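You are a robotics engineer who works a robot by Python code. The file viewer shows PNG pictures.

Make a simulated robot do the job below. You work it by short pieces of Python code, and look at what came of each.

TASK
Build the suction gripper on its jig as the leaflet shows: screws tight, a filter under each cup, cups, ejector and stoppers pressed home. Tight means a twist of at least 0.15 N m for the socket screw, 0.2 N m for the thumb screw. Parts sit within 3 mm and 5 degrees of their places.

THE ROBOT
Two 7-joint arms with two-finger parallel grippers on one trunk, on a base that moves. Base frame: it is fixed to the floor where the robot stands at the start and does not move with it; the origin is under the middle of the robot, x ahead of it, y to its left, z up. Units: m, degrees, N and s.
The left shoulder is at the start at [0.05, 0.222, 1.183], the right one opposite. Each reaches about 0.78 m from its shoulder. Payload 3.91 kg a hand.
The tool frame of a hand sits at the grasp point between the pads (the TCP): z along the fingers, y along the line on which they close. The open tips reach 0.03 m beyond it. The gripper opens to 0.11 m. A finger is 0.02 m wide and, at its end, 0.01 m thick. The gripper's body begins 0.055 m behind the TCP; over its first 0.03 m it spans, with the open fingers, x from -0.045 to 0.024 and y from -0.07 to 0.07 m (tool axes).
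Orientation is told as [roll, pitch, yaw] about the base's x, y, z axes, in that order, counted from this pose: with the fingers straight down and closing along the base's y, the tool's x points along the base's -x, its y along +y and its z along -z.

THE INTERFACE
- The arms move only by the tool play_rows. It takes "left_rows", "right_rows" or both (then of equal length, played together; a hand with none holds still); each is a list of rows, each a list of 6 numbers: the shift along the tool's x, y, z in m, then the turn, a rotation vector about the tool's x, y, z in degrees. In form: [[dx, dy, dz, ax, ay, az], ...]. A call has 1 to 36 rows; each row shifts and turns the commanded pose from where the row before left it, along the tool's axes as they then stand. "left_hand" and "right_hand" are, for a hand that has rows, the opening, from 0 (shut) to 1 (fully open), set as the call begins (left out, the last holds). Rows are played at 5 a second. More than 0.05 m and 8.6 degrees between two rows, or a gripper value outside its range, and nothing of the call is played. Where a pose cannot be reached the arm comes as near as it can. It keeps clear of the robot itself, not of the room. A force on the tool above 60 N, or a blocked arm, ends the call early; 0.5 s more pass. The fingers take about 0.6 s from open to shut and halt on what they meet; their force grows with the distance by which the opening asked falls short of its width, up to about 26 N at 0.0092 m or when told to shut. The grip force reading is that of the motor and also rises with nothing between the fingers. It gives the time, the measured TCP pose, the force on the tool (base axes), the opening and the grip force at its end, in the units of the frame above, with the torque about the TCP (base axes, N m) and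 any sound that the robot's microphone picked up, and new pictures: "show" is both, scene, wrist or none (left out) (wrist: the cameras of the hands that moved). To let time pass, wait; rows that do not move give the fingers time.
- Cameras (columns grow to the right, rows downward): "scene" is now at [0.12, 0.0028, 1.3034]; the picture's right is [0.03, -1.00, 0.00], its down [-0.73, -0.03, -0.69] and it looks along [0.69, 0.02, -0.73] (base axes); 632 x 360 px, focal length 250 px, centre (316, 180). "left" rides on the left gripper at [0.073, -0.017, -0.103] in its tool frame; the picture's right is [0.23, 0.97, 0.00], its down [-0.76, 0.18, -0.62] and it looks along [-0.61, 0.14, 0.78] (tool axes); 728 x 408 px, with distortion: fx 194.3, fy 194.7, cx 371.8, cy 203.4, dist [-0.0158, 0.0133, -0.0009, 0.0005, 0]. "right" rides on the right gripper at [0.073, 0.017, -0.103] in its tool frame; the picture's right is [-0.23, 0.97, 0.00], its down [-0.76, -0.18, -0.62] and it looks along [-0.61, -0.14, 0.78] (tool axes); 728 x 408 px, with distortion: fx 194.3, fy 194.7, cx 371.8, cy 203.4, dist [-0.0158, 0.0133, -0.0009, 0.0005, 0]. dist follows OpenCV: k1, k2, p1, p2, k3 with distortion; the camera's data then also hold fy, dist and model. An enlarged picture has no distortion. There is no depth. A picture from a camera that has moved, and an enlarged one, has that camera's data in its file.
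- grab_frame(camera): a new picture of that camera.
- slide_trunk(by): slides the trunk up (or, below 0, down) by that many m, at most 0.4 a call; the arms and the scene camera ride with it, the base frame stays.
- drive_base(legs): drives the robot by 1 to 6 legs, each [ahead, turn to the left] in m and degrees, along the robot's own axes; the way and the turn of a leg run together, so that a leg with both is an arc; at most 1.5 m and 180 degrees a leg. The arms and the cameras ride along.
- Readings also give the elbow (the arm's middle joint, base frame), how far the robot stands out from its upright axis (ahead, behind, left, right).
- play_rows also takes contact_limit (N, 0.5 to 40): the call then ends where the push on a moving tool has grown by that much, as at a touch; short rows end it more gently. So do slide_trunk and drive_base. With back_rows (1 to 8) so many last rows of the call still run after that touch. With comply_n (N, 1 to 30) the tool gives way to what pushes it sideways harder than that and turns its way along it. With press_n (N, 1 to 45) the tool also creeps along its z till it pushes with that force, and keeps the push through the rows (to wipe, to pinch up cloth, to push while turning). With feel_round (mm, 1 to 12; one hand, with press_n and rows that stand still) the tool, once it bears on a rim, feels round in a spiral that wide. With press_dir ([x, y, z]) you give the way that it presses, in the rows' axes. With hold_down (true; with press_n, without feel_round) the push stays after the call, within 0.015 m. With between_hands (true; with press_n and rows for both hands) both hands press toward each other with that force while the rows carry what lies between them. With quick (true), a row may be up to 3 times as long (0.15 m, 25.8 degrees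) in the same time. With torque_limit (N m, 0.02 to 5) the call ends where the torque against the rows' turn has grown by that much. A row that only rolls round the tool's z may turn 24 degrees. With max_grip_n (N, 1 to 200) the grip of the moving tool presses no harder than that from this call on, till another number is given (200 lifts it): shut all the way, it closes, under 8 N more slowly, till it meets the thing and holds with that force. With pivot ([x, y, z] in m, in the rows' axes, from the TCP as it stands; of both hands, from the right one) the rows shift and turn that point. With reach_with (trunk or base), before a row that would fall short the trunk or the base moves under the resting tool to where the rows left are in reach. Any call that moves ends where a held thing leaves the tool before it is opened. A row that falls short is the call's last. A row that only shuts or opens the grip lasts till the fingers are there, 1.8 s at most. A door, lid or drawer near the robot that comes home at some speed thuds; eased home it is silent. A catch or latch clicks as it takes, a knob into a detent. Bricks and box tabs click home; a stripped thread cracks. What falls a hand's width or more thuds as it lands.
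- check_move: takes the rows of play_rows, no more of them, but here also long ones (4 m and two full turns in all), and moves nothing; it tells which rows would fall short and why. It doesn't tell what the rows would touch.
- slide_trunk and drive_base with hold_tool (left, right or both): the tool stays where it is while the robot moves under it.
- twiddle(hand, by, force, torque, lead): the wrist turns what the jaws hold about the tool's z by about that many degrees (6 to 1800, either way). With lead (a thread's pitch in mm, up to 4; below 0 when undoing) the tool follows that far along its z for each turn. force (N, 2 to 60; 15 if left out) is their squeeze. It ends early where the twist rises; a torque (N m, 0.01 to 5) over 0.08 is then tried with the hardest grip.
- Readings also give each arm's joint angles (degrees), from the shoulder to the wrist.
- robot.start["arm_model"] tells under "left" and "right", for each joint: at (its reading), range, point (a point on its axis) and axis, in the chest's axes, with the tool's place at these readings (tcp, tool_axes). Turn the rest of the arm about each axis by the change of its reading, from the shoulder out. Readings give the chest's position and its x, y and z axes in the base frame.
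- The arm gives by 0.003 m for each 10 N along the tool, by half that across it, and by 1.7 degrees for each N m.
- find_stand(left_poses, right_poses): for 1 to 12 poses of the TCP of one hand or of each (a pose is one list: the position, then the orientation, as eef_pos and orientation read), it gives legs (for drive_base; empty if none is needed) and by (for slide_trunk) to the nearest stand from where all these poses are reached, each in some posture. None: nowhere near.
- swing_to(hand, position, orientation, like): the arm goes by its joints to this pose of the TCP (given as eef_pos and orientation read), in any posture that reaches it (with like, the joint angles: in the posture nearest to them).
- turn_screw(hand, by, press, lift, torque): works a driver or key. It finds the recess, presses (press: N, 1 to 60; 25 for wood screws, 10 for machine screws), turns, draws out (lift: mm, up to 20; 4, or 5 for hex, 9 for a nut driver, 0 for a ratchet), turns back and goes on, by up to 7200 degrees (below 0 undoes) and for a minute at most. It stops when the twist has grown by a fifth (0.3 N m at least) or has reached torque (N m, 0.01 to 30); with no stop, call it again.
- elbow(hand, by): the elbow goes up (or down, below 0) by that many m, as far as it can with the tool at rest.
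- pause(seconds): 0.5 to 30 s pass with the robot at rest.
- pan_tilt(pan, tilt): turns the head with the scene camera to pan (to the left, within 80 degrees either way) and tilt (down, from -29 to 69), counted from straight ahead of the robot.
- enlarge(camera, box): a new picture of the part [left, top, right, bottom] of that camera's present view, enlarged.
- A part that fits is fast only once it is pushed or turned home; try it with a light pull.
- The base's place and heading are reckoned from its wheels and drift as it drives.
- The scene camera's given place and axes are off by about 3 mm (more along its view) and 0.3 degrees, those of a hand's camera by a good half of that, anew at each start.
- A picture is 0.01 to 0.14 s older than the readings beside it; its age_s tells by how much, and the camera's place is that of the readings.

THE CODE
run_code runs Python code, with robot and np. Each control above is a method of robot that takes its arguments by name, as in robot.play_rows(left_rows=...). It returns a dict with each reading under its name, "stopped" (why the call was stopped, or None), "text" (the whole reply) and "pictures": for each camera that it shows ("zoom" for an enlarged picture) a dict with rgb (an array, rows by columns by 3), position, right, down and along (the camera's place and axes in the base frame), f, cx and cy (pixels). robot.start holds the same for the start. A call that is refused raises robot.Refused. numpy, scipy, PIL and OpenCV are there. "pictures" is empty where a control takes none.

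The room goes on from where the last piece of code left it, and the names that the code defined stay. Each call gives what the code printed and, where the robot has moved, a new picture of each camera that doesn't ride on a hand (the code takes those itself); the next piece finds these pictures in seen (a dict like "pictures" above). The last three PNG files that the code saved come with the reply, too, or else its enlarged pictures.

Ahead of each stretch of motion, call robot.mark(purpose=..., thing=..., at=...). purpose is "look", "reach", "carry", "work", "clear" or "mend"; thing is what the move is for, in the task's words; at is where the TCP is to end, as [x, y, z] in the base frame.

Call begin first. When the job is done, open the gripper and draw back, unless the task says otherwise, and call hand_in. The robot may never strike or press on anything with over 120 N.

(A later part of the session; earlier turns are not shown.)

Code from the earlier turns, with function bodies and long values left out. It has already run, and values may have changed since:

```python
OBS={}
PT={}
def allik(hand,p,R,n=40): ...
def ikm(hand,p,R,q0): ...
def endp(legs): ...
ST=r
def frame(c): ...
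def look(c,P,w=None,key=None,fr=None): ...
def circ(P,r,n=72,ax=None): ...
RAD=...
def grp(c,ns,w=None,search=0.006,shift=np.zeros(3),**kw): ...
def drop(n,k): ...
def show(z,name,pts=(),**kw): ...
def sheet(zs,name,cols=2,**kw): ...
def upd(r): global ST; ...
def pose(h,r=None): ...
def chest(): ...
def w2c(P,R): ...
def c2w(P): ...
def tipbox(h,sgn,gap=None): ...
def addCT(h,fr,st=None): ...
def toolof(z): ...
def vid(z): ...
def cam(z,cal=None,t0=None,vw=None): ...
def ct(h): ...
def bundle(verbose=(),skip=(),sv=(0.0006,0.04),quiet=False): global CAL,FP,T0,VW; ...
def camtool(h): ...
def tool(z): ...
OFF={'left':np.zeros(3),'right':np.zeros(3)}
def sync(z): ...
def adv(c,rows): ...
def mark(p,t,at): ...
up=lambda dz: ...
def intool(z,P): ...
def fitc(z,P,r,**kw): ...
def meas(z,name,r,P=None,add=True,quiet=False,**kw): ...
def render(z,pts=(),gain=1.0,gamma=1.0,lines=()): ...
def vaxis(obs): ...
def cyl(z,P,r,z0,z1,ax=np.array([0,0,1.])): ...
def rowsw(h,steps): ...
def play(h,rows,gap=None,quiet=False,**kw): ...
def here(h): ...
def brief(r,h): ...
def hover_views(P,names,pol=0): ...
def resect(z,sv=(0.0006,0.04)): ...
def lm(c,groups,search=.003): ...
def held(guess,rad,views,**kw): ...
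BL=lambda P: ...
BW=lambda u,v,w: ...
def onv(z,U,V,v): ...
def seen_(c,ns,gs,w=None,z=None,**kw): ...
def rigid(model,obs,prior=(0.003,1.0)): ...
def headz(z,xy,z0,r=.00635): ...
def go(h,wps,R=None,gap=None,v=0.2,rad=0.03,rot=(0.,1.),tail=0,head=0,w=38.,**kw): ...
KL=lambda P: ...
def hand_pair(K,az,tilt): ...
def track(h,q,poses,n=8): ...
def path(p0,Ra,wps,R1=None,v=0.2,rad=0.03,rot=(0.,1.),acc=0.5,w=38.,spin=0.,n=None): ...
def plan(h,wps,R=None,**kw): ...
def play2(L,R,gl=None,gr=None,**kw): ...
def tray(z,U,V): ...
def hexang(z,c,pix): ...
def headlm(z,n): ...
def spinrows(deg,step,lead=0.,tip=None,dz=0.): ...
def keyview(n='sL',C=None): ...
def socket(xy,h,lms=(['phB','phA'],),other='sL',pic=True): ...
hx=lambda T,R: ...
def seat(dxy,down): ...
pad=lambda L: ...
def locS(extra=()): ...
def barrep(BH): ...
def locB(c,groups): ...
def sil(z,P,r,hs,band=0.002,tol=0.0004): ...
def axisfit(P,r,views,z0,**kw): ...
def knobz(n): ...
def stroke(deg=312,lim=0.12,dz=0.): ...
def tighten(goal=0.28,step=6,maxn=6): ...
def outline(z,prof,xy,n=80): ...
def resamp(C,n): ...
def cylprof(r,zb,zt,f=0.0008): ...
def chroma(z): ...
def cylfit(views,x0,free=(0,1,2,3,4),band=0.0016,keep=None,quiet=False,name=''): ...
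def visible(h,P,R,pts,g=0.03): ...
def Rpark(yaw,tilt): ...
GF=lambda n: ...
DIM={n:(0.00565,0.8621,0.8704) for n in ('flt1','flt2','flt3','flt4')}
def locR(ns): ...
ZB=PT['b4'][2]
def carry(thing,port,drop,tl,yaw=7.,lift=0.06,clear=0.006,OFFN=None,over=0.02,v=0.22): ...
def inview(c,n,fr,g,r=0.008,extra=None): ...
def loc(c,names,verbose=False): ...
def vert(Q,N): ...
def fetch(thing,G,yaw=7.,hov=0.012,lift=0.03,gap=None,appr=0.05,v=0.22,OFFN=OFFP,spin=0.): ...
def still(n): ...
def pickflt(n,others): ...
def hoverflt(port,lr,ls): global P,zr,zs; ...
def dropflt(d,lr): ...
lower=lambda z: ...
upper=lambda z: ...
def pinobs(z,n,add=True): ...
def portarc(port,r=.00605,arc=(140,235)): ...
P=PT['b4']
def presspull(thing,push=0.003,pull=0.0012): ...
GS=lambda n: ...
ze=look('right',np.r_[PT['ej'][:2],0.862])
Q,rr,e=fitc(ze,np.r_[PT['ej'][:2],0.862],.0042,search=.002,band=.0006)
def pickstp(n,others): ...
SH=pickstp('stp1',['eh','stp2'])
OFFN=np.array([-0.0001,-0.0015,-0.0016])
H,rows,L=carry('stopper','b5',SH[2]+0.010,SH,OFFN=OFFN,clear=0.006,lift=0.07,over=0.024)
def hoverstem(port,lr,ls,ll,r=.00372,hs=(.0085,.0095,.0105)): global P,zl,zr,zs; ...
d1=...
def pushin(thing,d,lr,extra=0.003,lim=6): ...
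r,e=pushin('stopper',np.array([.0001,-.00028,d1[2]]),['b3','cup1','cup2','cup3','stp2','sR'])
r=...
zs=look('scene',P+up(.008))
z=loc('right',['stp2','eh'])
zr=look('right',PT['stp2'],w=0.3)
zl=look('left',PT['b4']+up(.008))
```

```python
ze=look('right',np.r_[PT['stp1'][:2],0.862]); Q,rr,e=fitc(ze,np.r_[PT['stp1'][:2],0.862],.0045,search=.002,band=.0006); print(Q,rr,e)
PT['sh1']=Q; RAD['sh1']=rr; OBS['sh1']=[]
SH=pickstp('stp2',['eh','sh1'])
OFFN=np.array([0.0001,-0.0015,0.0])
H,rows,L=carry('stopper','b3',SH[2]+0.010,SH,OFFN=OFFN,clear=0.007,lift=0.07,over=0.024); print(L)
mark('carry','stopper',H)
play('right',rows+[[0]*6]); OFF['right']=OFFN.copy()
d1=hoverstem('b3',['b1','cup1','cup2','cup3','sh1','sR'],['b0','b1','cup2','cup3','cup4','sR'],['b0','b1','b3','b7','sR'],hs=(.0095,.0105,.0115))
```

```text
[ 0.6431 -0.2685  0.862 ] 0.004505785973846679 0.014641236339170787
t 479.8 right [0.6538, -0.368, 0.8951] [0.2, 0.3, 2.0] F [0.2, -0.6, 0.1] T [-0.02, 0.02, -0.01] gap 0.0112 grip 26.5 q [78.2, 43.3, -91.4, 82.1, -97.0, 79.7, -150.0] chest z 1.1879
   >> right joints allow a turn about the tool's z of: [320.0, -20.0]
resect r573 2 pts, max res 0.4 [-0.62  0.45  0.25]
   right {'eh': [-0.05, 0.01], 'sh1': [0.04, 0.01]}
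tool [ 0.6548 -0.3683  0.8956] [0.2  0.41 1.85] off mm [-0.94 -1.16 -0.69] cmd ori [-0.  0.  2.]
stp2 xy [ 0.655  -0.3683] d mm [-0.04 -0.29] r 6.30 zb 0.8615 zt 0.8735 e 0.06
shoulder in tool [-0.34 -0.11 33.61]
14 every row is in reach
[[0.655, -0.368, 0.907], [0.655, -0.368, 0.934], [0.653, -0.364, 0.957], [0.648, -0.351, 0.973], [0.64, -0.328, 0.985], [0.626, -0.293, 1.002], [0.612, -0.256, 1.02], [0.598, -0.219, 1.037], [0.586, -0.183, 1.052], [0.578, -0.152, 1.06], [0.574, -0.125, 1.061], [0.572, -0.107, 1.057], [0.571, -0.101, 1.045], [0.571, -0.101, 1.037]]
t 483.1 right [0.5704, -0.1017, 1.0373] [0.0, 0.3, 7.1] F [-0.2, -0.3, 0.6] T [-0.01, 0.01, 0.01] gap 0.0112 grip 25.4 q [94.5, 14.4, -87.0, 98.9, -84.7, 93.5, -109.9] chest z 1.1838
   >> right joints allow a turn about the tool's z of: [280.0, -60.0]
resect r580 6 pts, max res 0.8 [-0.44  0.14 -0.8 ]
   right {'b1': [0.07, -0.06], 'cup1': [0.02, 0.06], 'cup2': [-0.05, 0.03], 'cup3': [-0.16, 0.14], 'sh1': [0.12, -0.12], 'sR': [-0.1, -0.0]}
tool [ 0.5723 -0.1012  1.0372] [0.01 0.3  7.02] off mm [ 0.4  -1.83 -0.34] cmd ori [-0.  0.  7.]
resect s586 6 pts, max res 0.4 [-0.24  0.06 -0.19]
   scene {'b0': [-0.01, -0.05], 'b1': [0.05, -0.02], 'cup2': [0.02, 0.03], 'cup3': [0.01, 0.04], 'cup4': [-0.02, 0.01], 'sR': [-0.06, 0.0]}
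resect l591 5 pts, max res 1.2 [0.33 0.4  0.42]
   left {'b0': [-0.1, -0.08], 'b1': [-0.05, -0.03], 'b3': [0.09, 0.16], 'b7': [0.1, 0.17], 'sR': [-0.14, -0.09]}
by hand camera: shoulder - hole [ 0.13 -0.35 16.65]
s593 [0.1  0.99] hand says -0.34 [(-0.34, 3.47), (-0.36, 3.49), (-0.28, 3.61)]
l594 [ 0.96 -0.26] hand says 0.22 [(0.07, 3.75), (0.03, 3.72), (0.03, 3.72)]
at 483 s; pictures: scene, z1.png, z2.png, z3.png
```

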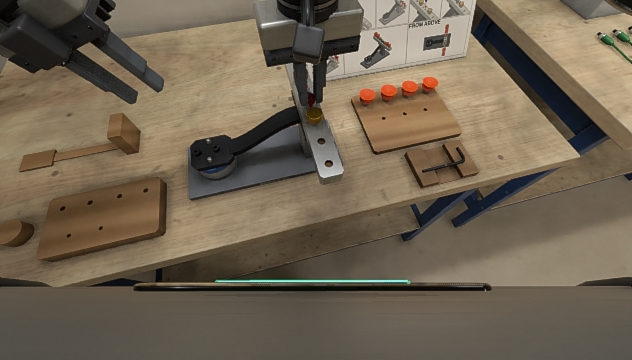

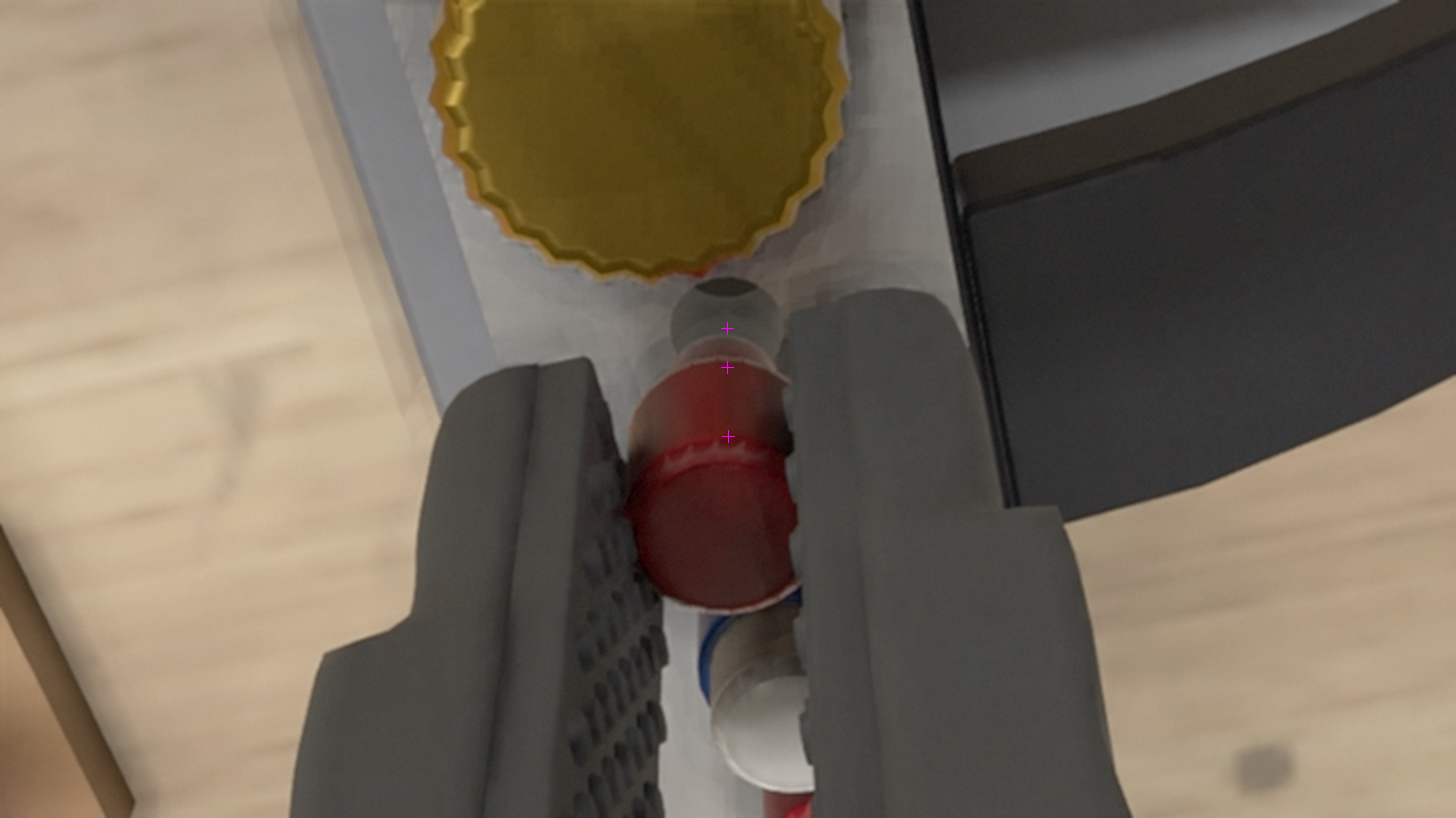

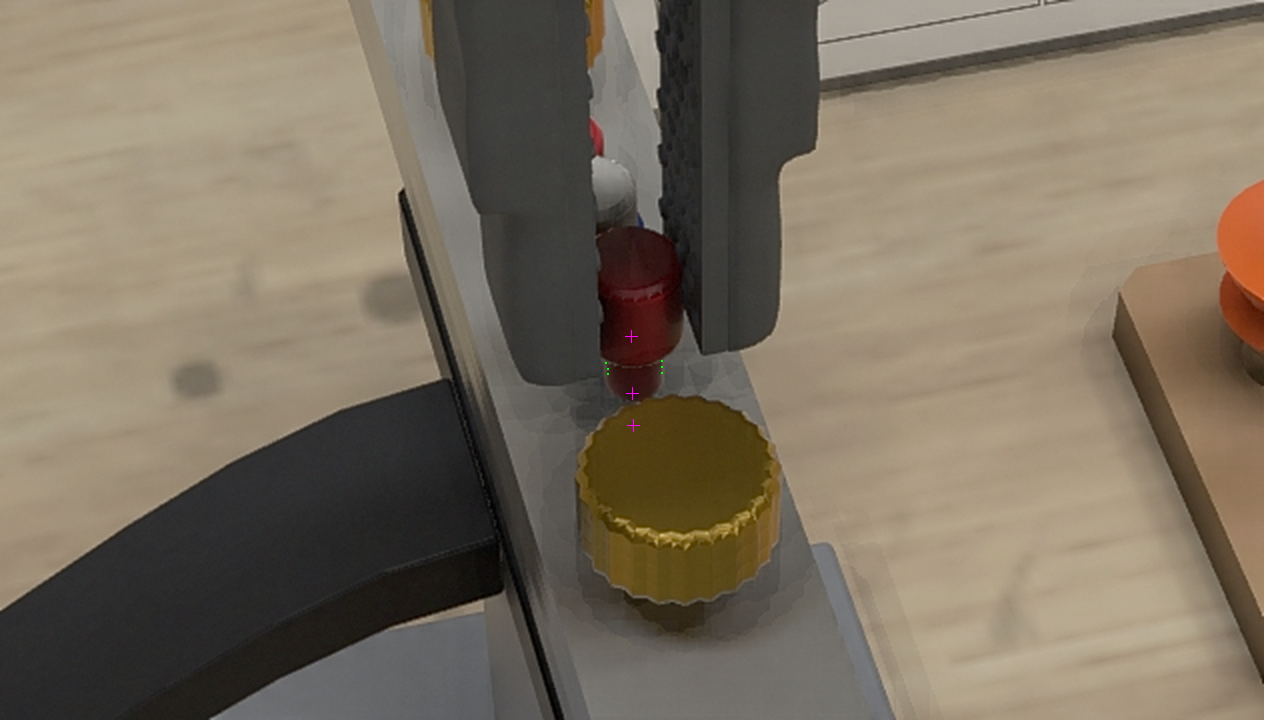

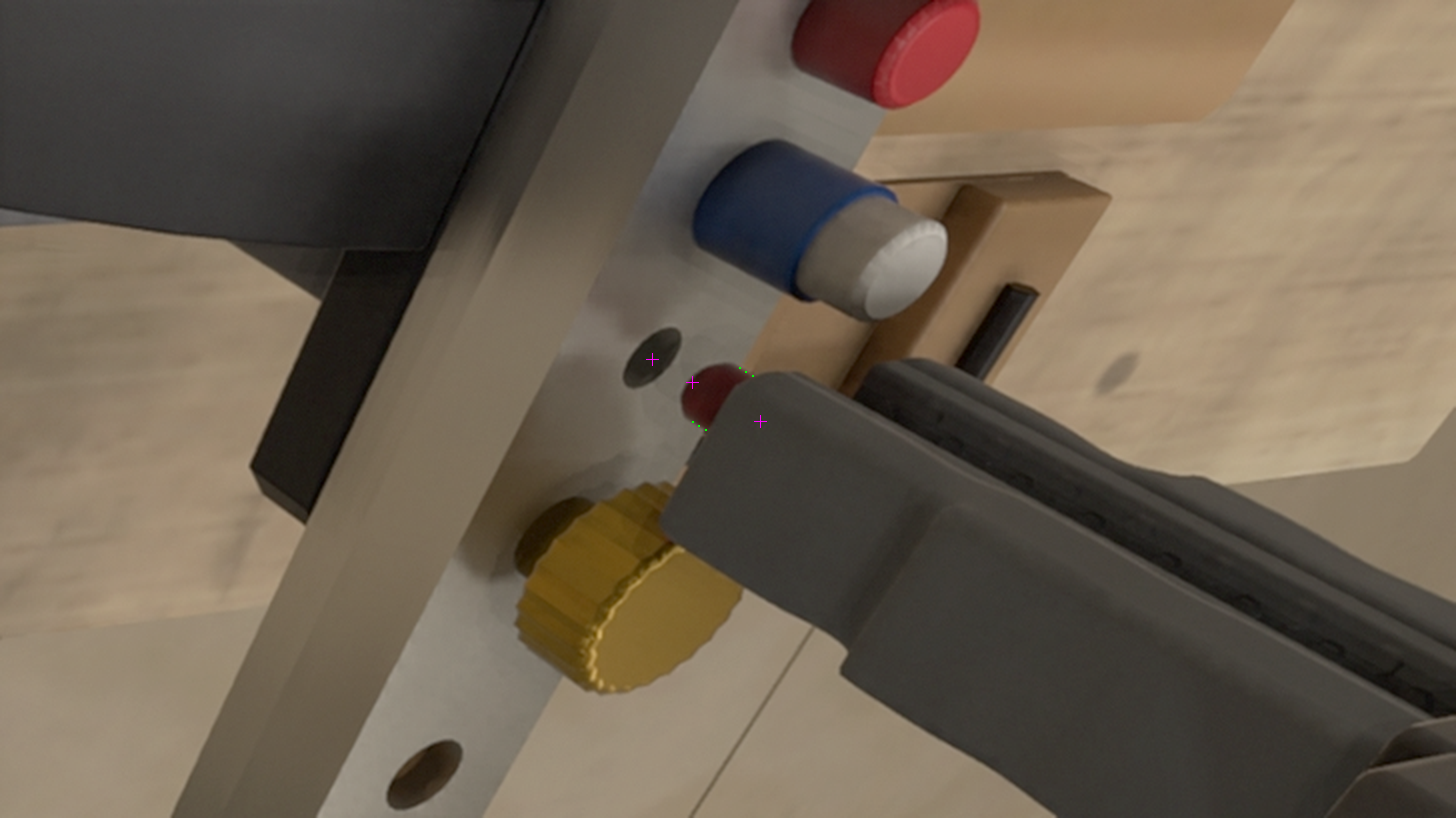

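```python
r,e=pushin('stopper',np.array([0.0,-.0003,d1[2]]),['b1','cup1','cup2','cup3','sh1','sR'])
if 'snap' in r['text'] and e[2]<0.0008: r=presspull('stopper',push=0.0035,pull=0.001)
zr=look('right',P+up(.008)); show(zr,'z1.png',[P],gamma=.7)
loc('scene',['b0','b1','cup2','cup3','cup4','sR','eh'])
zs=look('scene',PT['cup3']-up(.012)); C=PT['cup3']
show(zs,'z2.png',[np.r_[C[:2],h] for h in (.862,.867,.872,.877,.882,.887,.891)],gamma=.7)
zl=look('left',PT['cup3']-up(.012)); show(zl,'z3.png',gamma=.7)
```

```text
t 485.0 right [0.5702, -0.1012, 1.019] [0.0, 0.3, 7.1] F [-0.7, -1.1, 5.0] T [-0.02, 0.03, -0.03] gap 0.0112 grip 25.2 q [92.9, 14.4, -88.3, 99.2, -86.6, 92.0, -109.8] chest z 1.1839
   >> right joints allow a turn about the tool's z of: [280.0, -60.0] | heard: snap
resect r600 6 pts, max res 0.8 [ 0.18  0.44 -0.13]
   right {'b1': [-0.01, 0.04], 'cup1': [0.12, -0.06], 'cup2': [0.04, -0.02], 'cup3': [-0.1, 0.05], 'sh1': [0.11, -0.03], 'sR': [-0.11, -0.09]}
tool [ 0.5722 -0.1009  1.0202] [-0.02  0.22  7.  ] off mm [ 0.36 -1.85  2.28] cmd ori [-0.  0.  7.]
shoulder - hole [ 0.14 -0.08 -0.38]
press F [-0.5, -4.4, 10.0] [0.5729, -0.1017, 1.0191] []
pull F [-0.2, -0.1, 1.8] [0.573, -0.1017, 1.0191] []
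resect s608 7 pts, max res 0.4 [-0.21  0.09 -0.29]
   scene {'b0': [0.01, -0.04], 'b1': [0.04, -0.01], 'cup2': [0.02, 0.02], 'cup3': [-0.01, 0.05], 'cup4': [-0.05, -0.01], 'sR': [-0.08, -0.01], 'eh': [0.06, 0.02]}
at 487 s; pictures: scene, z1.png, z2.png, z3.png
```

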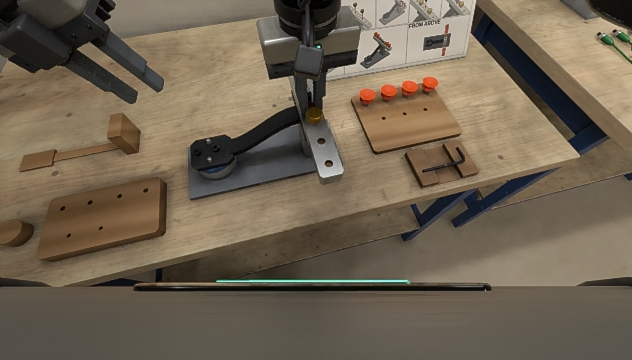

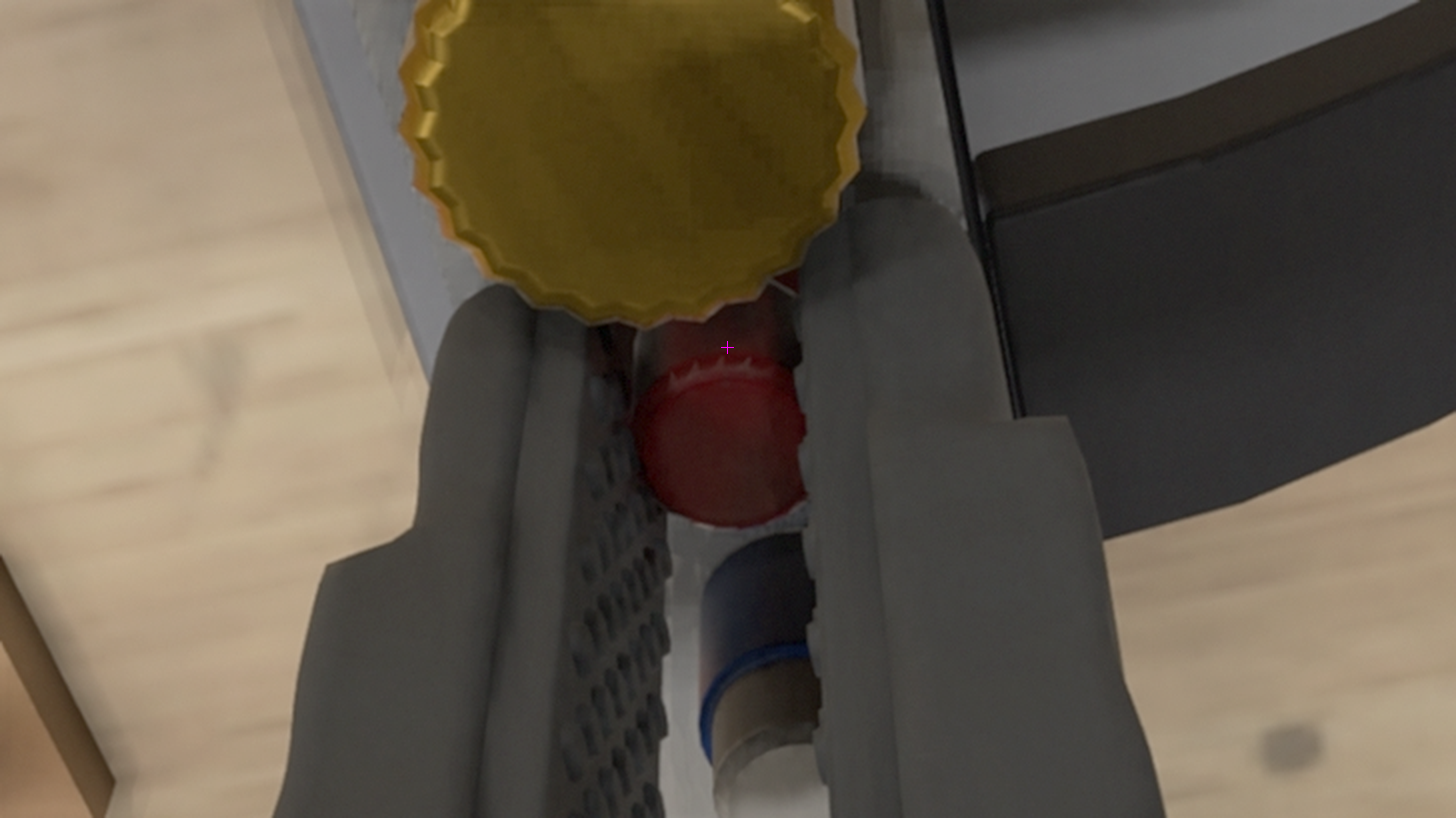

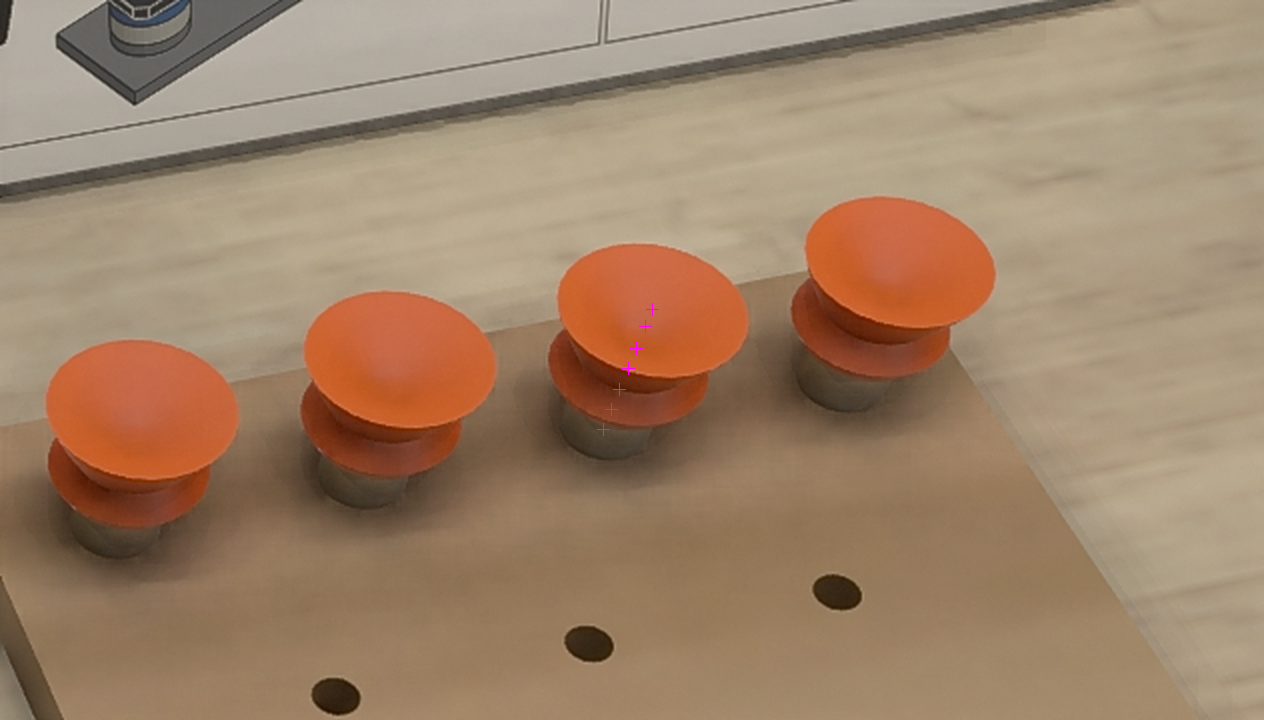

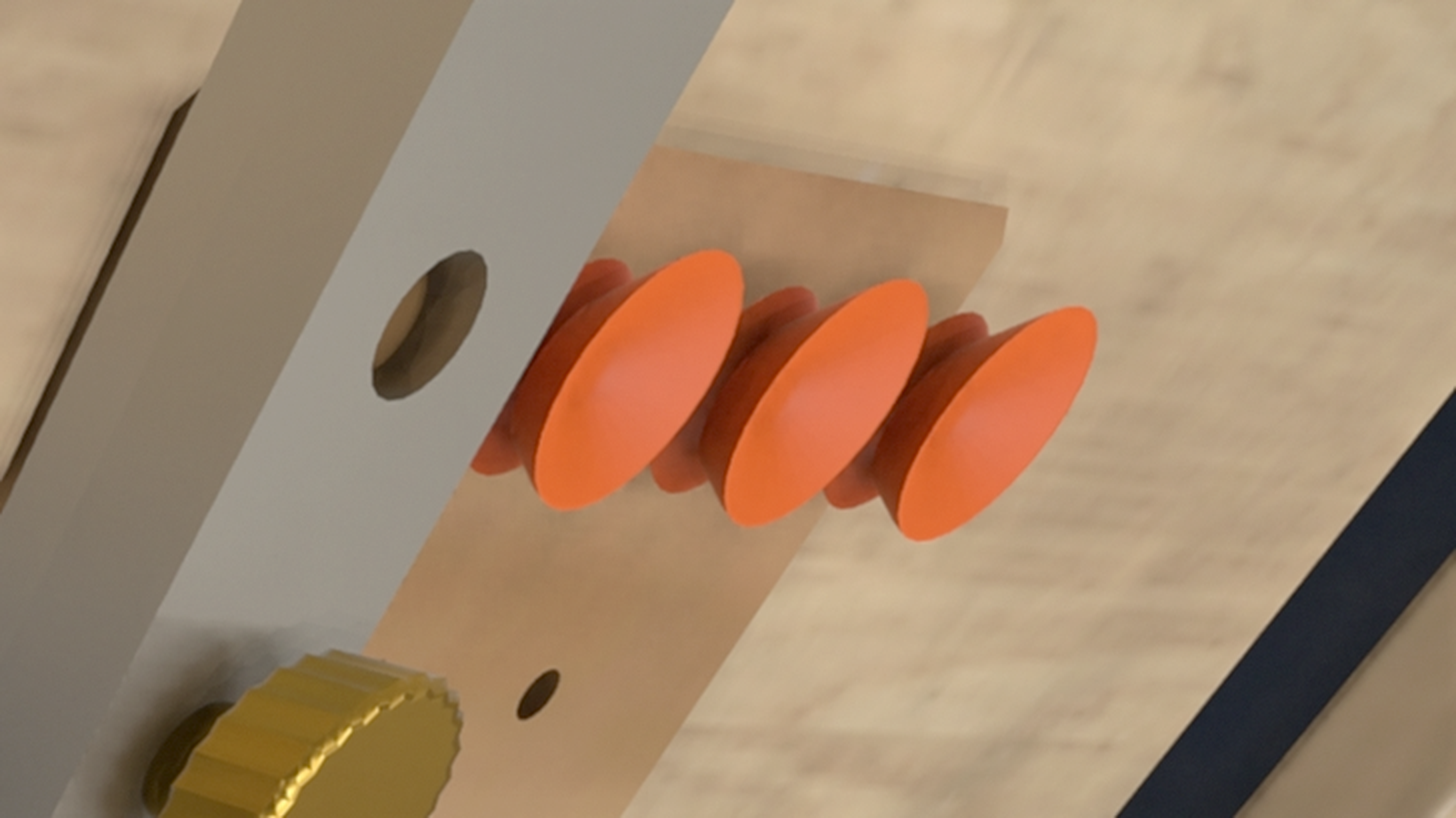

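```python
mark('work','stopper',here('right'))
r=play('right',rowsw('right',[up(.0022)])+[[0]*6]*2)
assert r['right_wrist_force'][2]<-2
z=loc('right',['b1','cup1','cup2','cup3','sh1','sR']); sync(z); pr,Rr=tool(z); print('shoulder - hole',((pr+Rr@SH-P)*1000).round(2))
ze=look('right',np.r_[PT['stp2'][:2],0.862]); Q,rr,e=fitc(ze,np.r_[PT['stp2'][:2],0.862],.0045,search=.002,band=.0006); print(Q,rr,e)
PT['sh2']=Q; RAD['sh2']=0.0045; OBS['sh2']=[]
GC=lambda n:PT[n]+up(.030-.014)
mark('clear','stopper',here('right')+up(.04))
play('right',[[0]*6],gap=0.048,quiet=True)
fetch('cup',GC('cup1'),hov=0.022,lift=0.045,OFFN=np.array([-0.0003,-0.0014,-0.0003]),appr=0.04,yaw=-50.)
zr=look('right',PT['cup1'],w=0.28); show(zr,'z2.png',[PT[n] for n in 'cup1 cup2 cup3 sh1 eh'.split()],gamma=.8)
zl=look('left',PT['b6']+up(.008),w=0.3); show(zl,'z3.png',[PT['b4']],gamma=.7)
```

```text
t 487.4 right [0.573, -0.1016, 1.0191] [-0.2, 0.4, 7.0] F [-0.4, -2.1, -2.5] T [-0.05, -0.04, 0.0] gap 0.0116 grip 26.0 q [92.9, 14.3, -88.4, 99.1, -86.6, 92.1, -109.7] chest z 1.1832
   >> right joints allow a turn about the tool's z of: [280.0, -60.0]
resect r616 6 pts, max res 1.1 [ 1.24  0.15 -0.94]
   right {'b1': [0.1, -0.03], 'cup1': [0.04, -0.04], 'cup2': [-0.12, 0.07], 'cup3': [-0.19, 0.09], 'sh1': [0.04, -0.07], 'sR': [-0.05, 0.01]}
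tool [ 0.5725 -0.1009  1.0197] [-0.15  0.38  6.99] off mm [ 0.6  -1.78 -1.43] cmd ori [-0.  0.  7.]
shoulder - hole [ 0.29 -0.1  -0.89]
[ 0.655 -0.368  0.862] 0.004348775610308248 0.03751477047088438
15 every row is in reach
t 491.4 right [0.6884, -0.2384, 0.9284] [-0.1, 0.2, -50.1] F [0.0, 0.6, 0.2] T [0.01, -0.01, 0.02] gap 0.0479 grip 0.1 q [83.7, 23.7, -92.6, 74.7, -94.1, 83.8, -86.1] chest z 1.1833
   >> right joints allow a turn about the tool's z of: [260.0, -80.0]
at 491 s; pictures: scene, z2.png, z3.png
```

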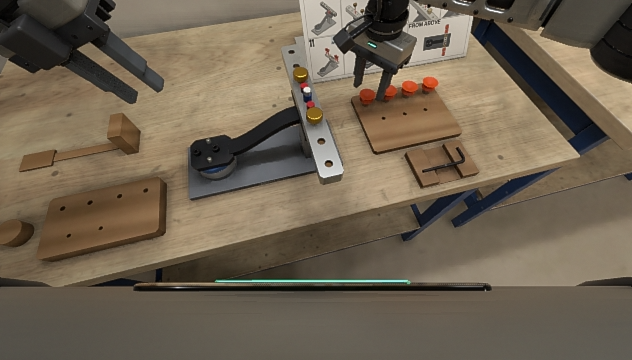

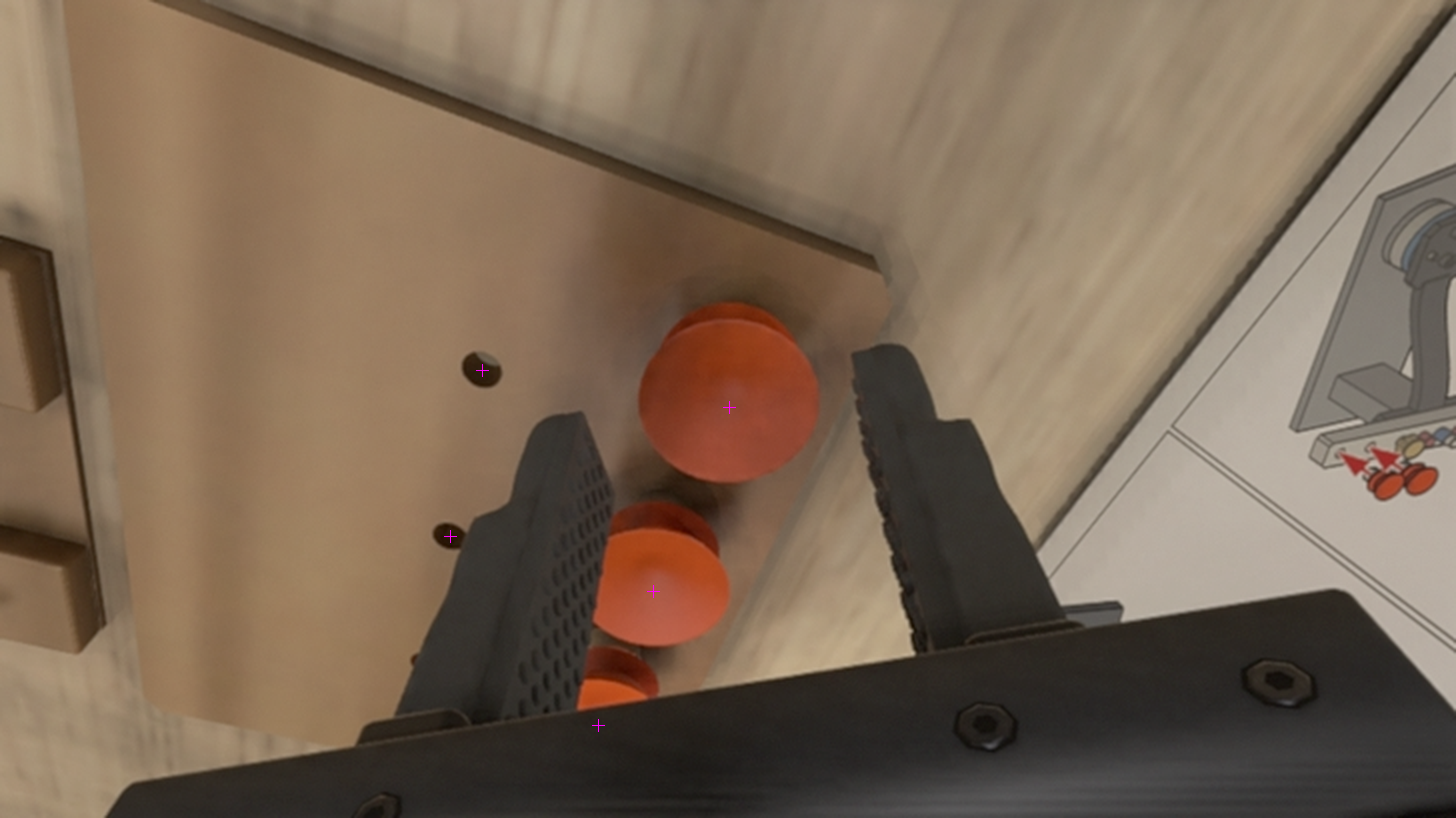

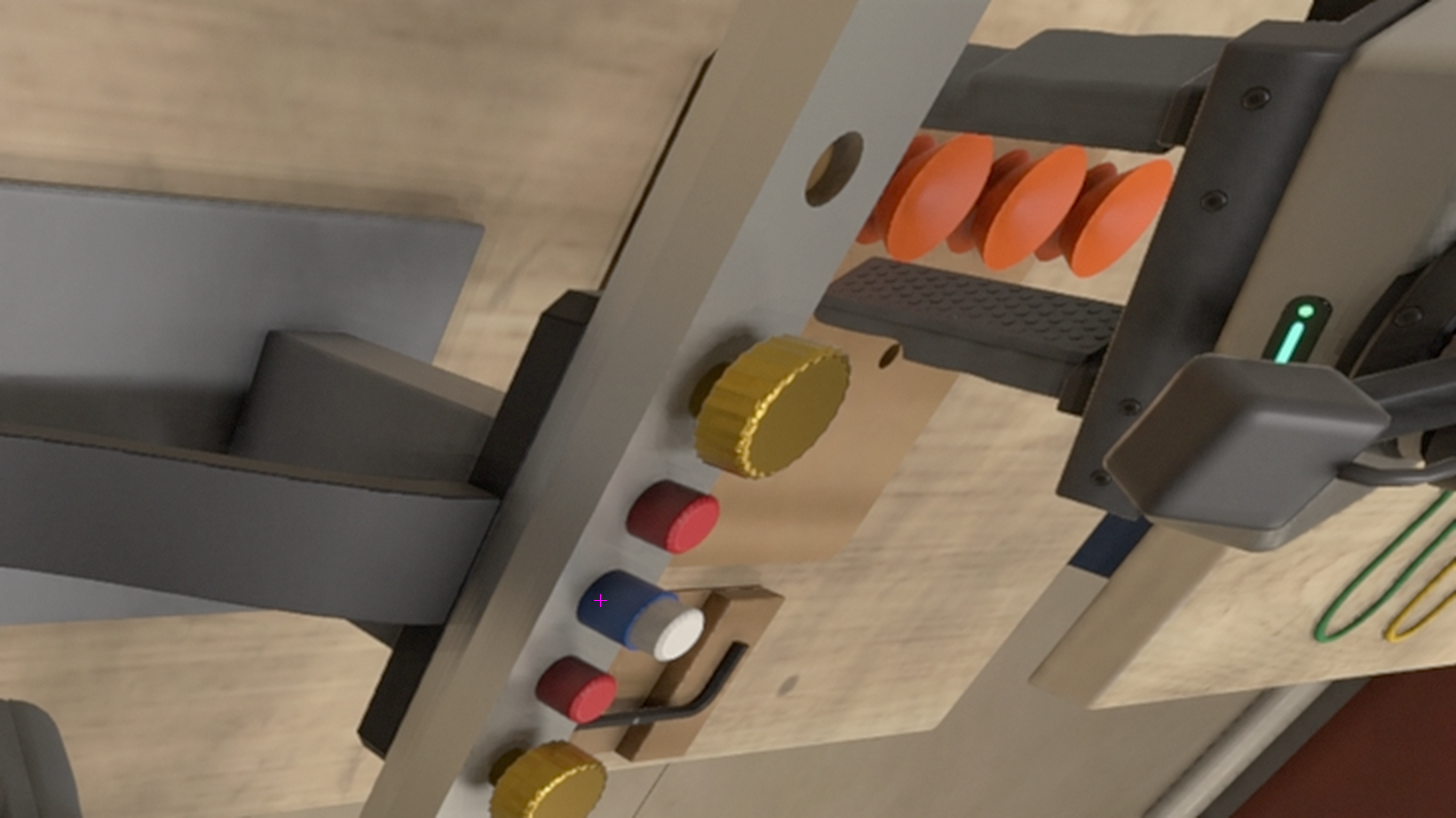

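```python
def pickcup(n,others):
    z=loc('right',[n]+others); sync(z); g=GC(n); mark('reach','cup',g)
    go('right',[g+up(.012),g],v=0.07,rad=0.006,quiet=True)
    play('right',[[0]*6],gap=0)
    z=loc('right',others); sync(z)
    zr=look('right',PT[n]); Q,rr,e=fitc(zr,PT[n],.0175,pol=0,search=.002,band=.0006); print('rim',((Q-PT[n])*1000).round(2),rr,e)
    RIM=intool(zr,Q); SH=intool(zr,np.r_[Q[:2],0.862]); print('rim in tool',(RIM*1000).round(2),'shoulder',(SH*1000).round(2))
    show(zr,'z1.png',[PT[n]],gamma=.7); zs=look('scene',PT[n]-up(.01)); show(zs,'z2.png',[PT[n]],gamma=.7)
    return RIM,SH
RIM,SH=pickcup('cup1',['sh1'])
```

```text
resect r621 2 pts, max res 1.0 [0.07 0.27 0.08]
   right {'cup1': [-0.04, 0.12], 'sh1': [0.02, -0.12]}
tool [ 0.6897 -0.2385  0.9285] [ -0.17   0.12 -50.09] off mm [-0.37 -2.11 -0.87] cmd ori [ -0.  -0. -50.]
t 493.3 right [0.6895, -0.2381, 0.9084] [-0.1, 0.1, -50.1] F [-0.4, 0.2, -0.1] T [0.0, -0.03, 0.01] gap 0.0326 grip 26.0 q [81.7, 23.2, -93.4, 73.5, -95.4, 81.7, -86.5] chest z 1.1833
   >> right joints allow a turn about the tool's z of: [260.0, -80.0]
resect r622 1 pts, max res 0.2 [-0.7  -0.53 -0.29]
   right {'sh1': [0.03, -0.01]}
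tool [ 0.69   -0.2382  0.9076] [ -0.33   0.13 -50.18] off mm [-0.16 -2.52 -0.31] cmd ori [ -0.  -0. -50.]
rim [-0.16 -0.14  0.  ] 0.017461848820732127 0.04005444436401081
rim in tool [ 0.41 -0.02 16.56] shoulder [ 0.35  0.15 45.64]
at 493 s; pictures: scene, z1.png, z2.png
```

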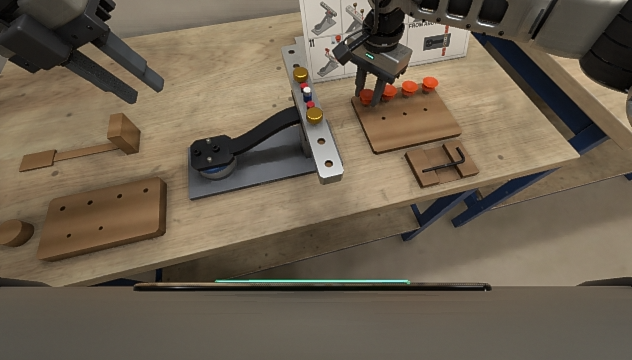

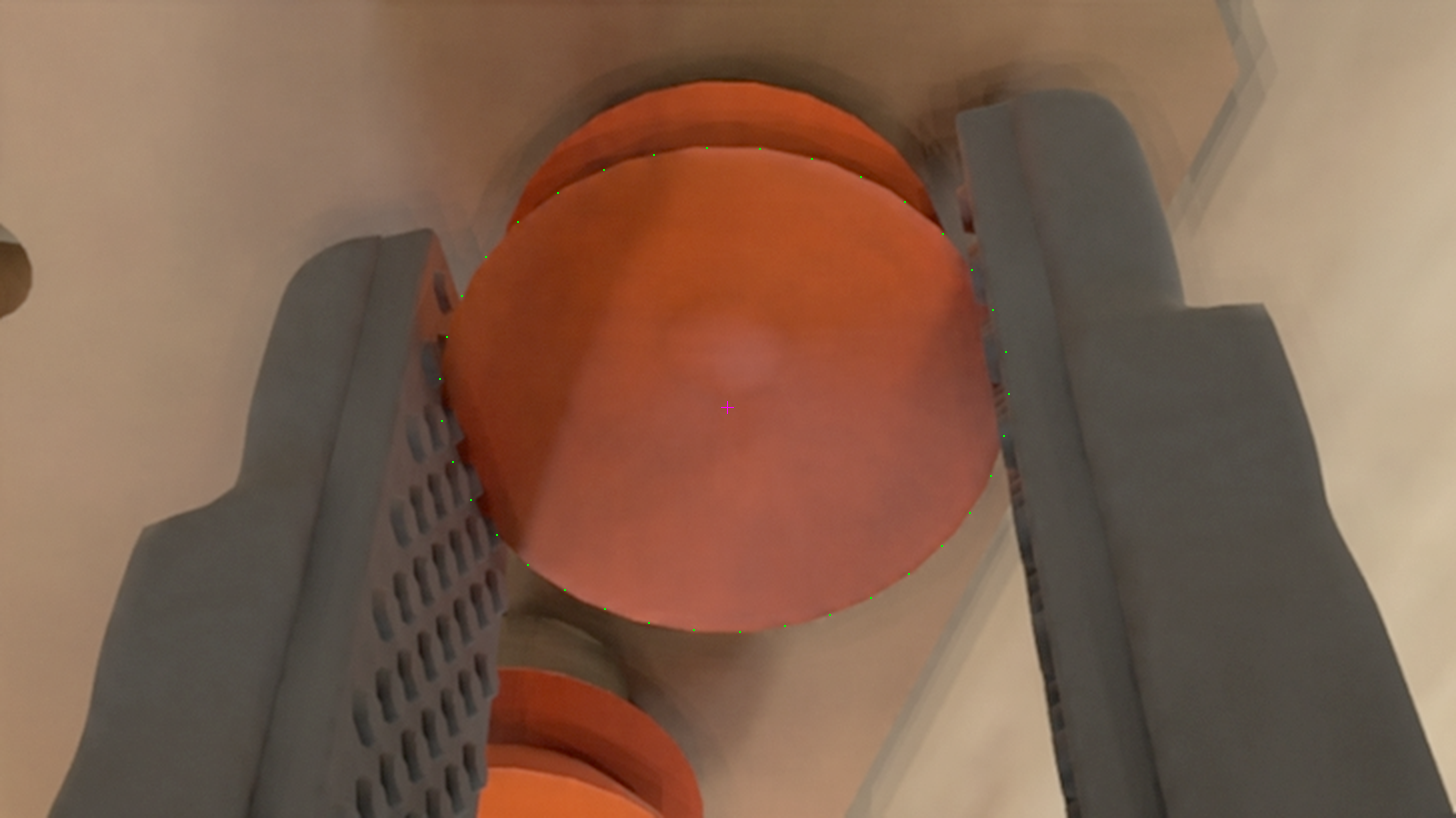

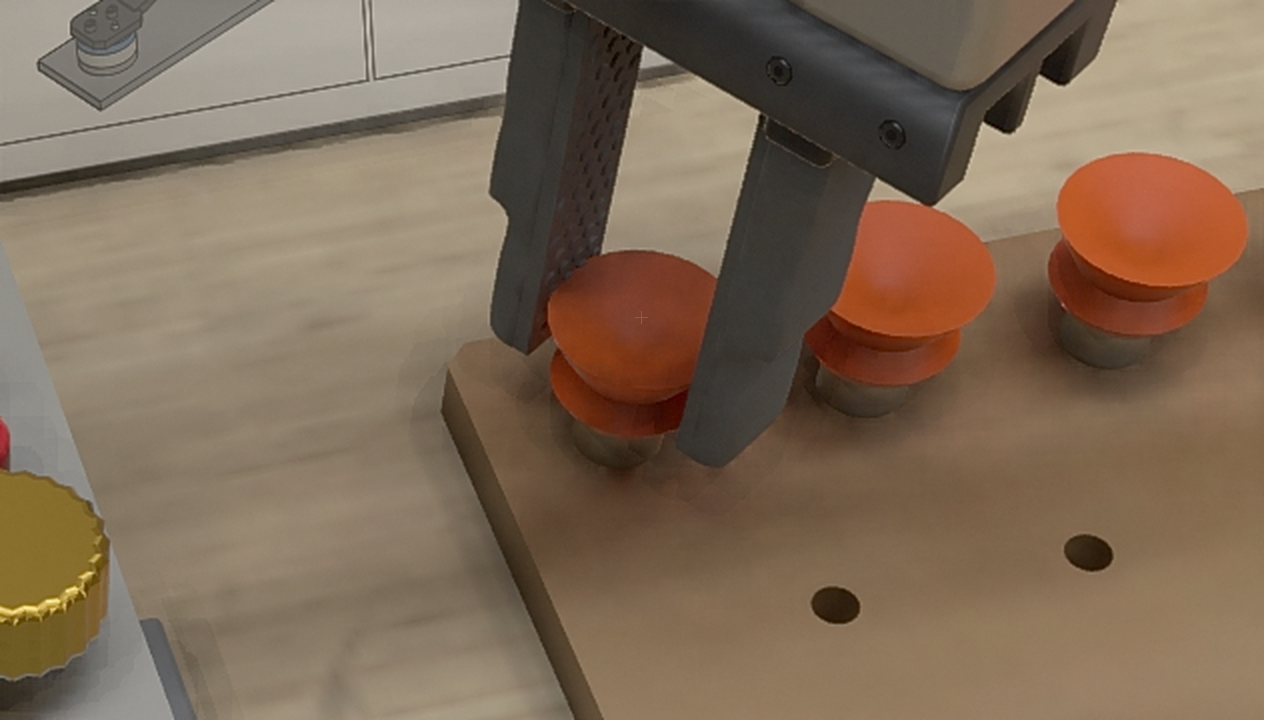

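```python
OFFN=np.array([0.0007,-0.0014,-0.0003])
H,rows,L=carry('cup','b8',SH[2]+0.008,SH,OFFN=OFFN,clear=0.007,lift=0.08,over=0.024,v=0.2); print(L)
mark('carry','cup',H)
play('right',rows+[[0]*6]); OFF['right']=OFFN.copy()
P=PT['b8']
zr=look('right',P+up(.025),w=0.14); zs=look('scene',P+up(.02)); zl=look('left',P+up(.018))
pts=[P+up(h) for h in (0,.007,.015,.044)]
show(zr,'z1.png',pts,gamma=.7);show(zs,'z2.png',pts,gamma=.7); show(zl,'z3.png',pts,gamma=.7)
```

```text
14 every row is in reach
[[0.69, -0.238, 0.918], [0.69, -0.238, 0.945], [0.69, -0.237, 0.97], [0.693, -0.231, 0.989], [0.698, -0.219, 1.007], [0.706, -0.2, 1.026], [0.713, -0.181, 1.044], [0.718, -0.162, 1.058], [0.721, -0.143, 1.067], [0.721, -0.125, 1.071], [0.719, -0.105, 1.072], [0.717, -0.09, 1.067], [0.717, -0.085, 1.055], [0.717, -0.085, 1.048]]
t 496.5 right [0.7171, -0.0832, 1.0481] [-0.2, 0.0, 6.6] F [-0.2, -0.5, 0.1] T [0.01, 0.01, 0.02] gap 0.0326 grip 25.8 q [95.1, -5.4, -87.1, 48.1, -87.9, 95.4, -140.7] chest z 1.1833
   >> right joints allow a turn about the tool's z of: [310.0, -30.0]
at 497 s; pictures: scene, z1.png, z2.png, z3.png
```

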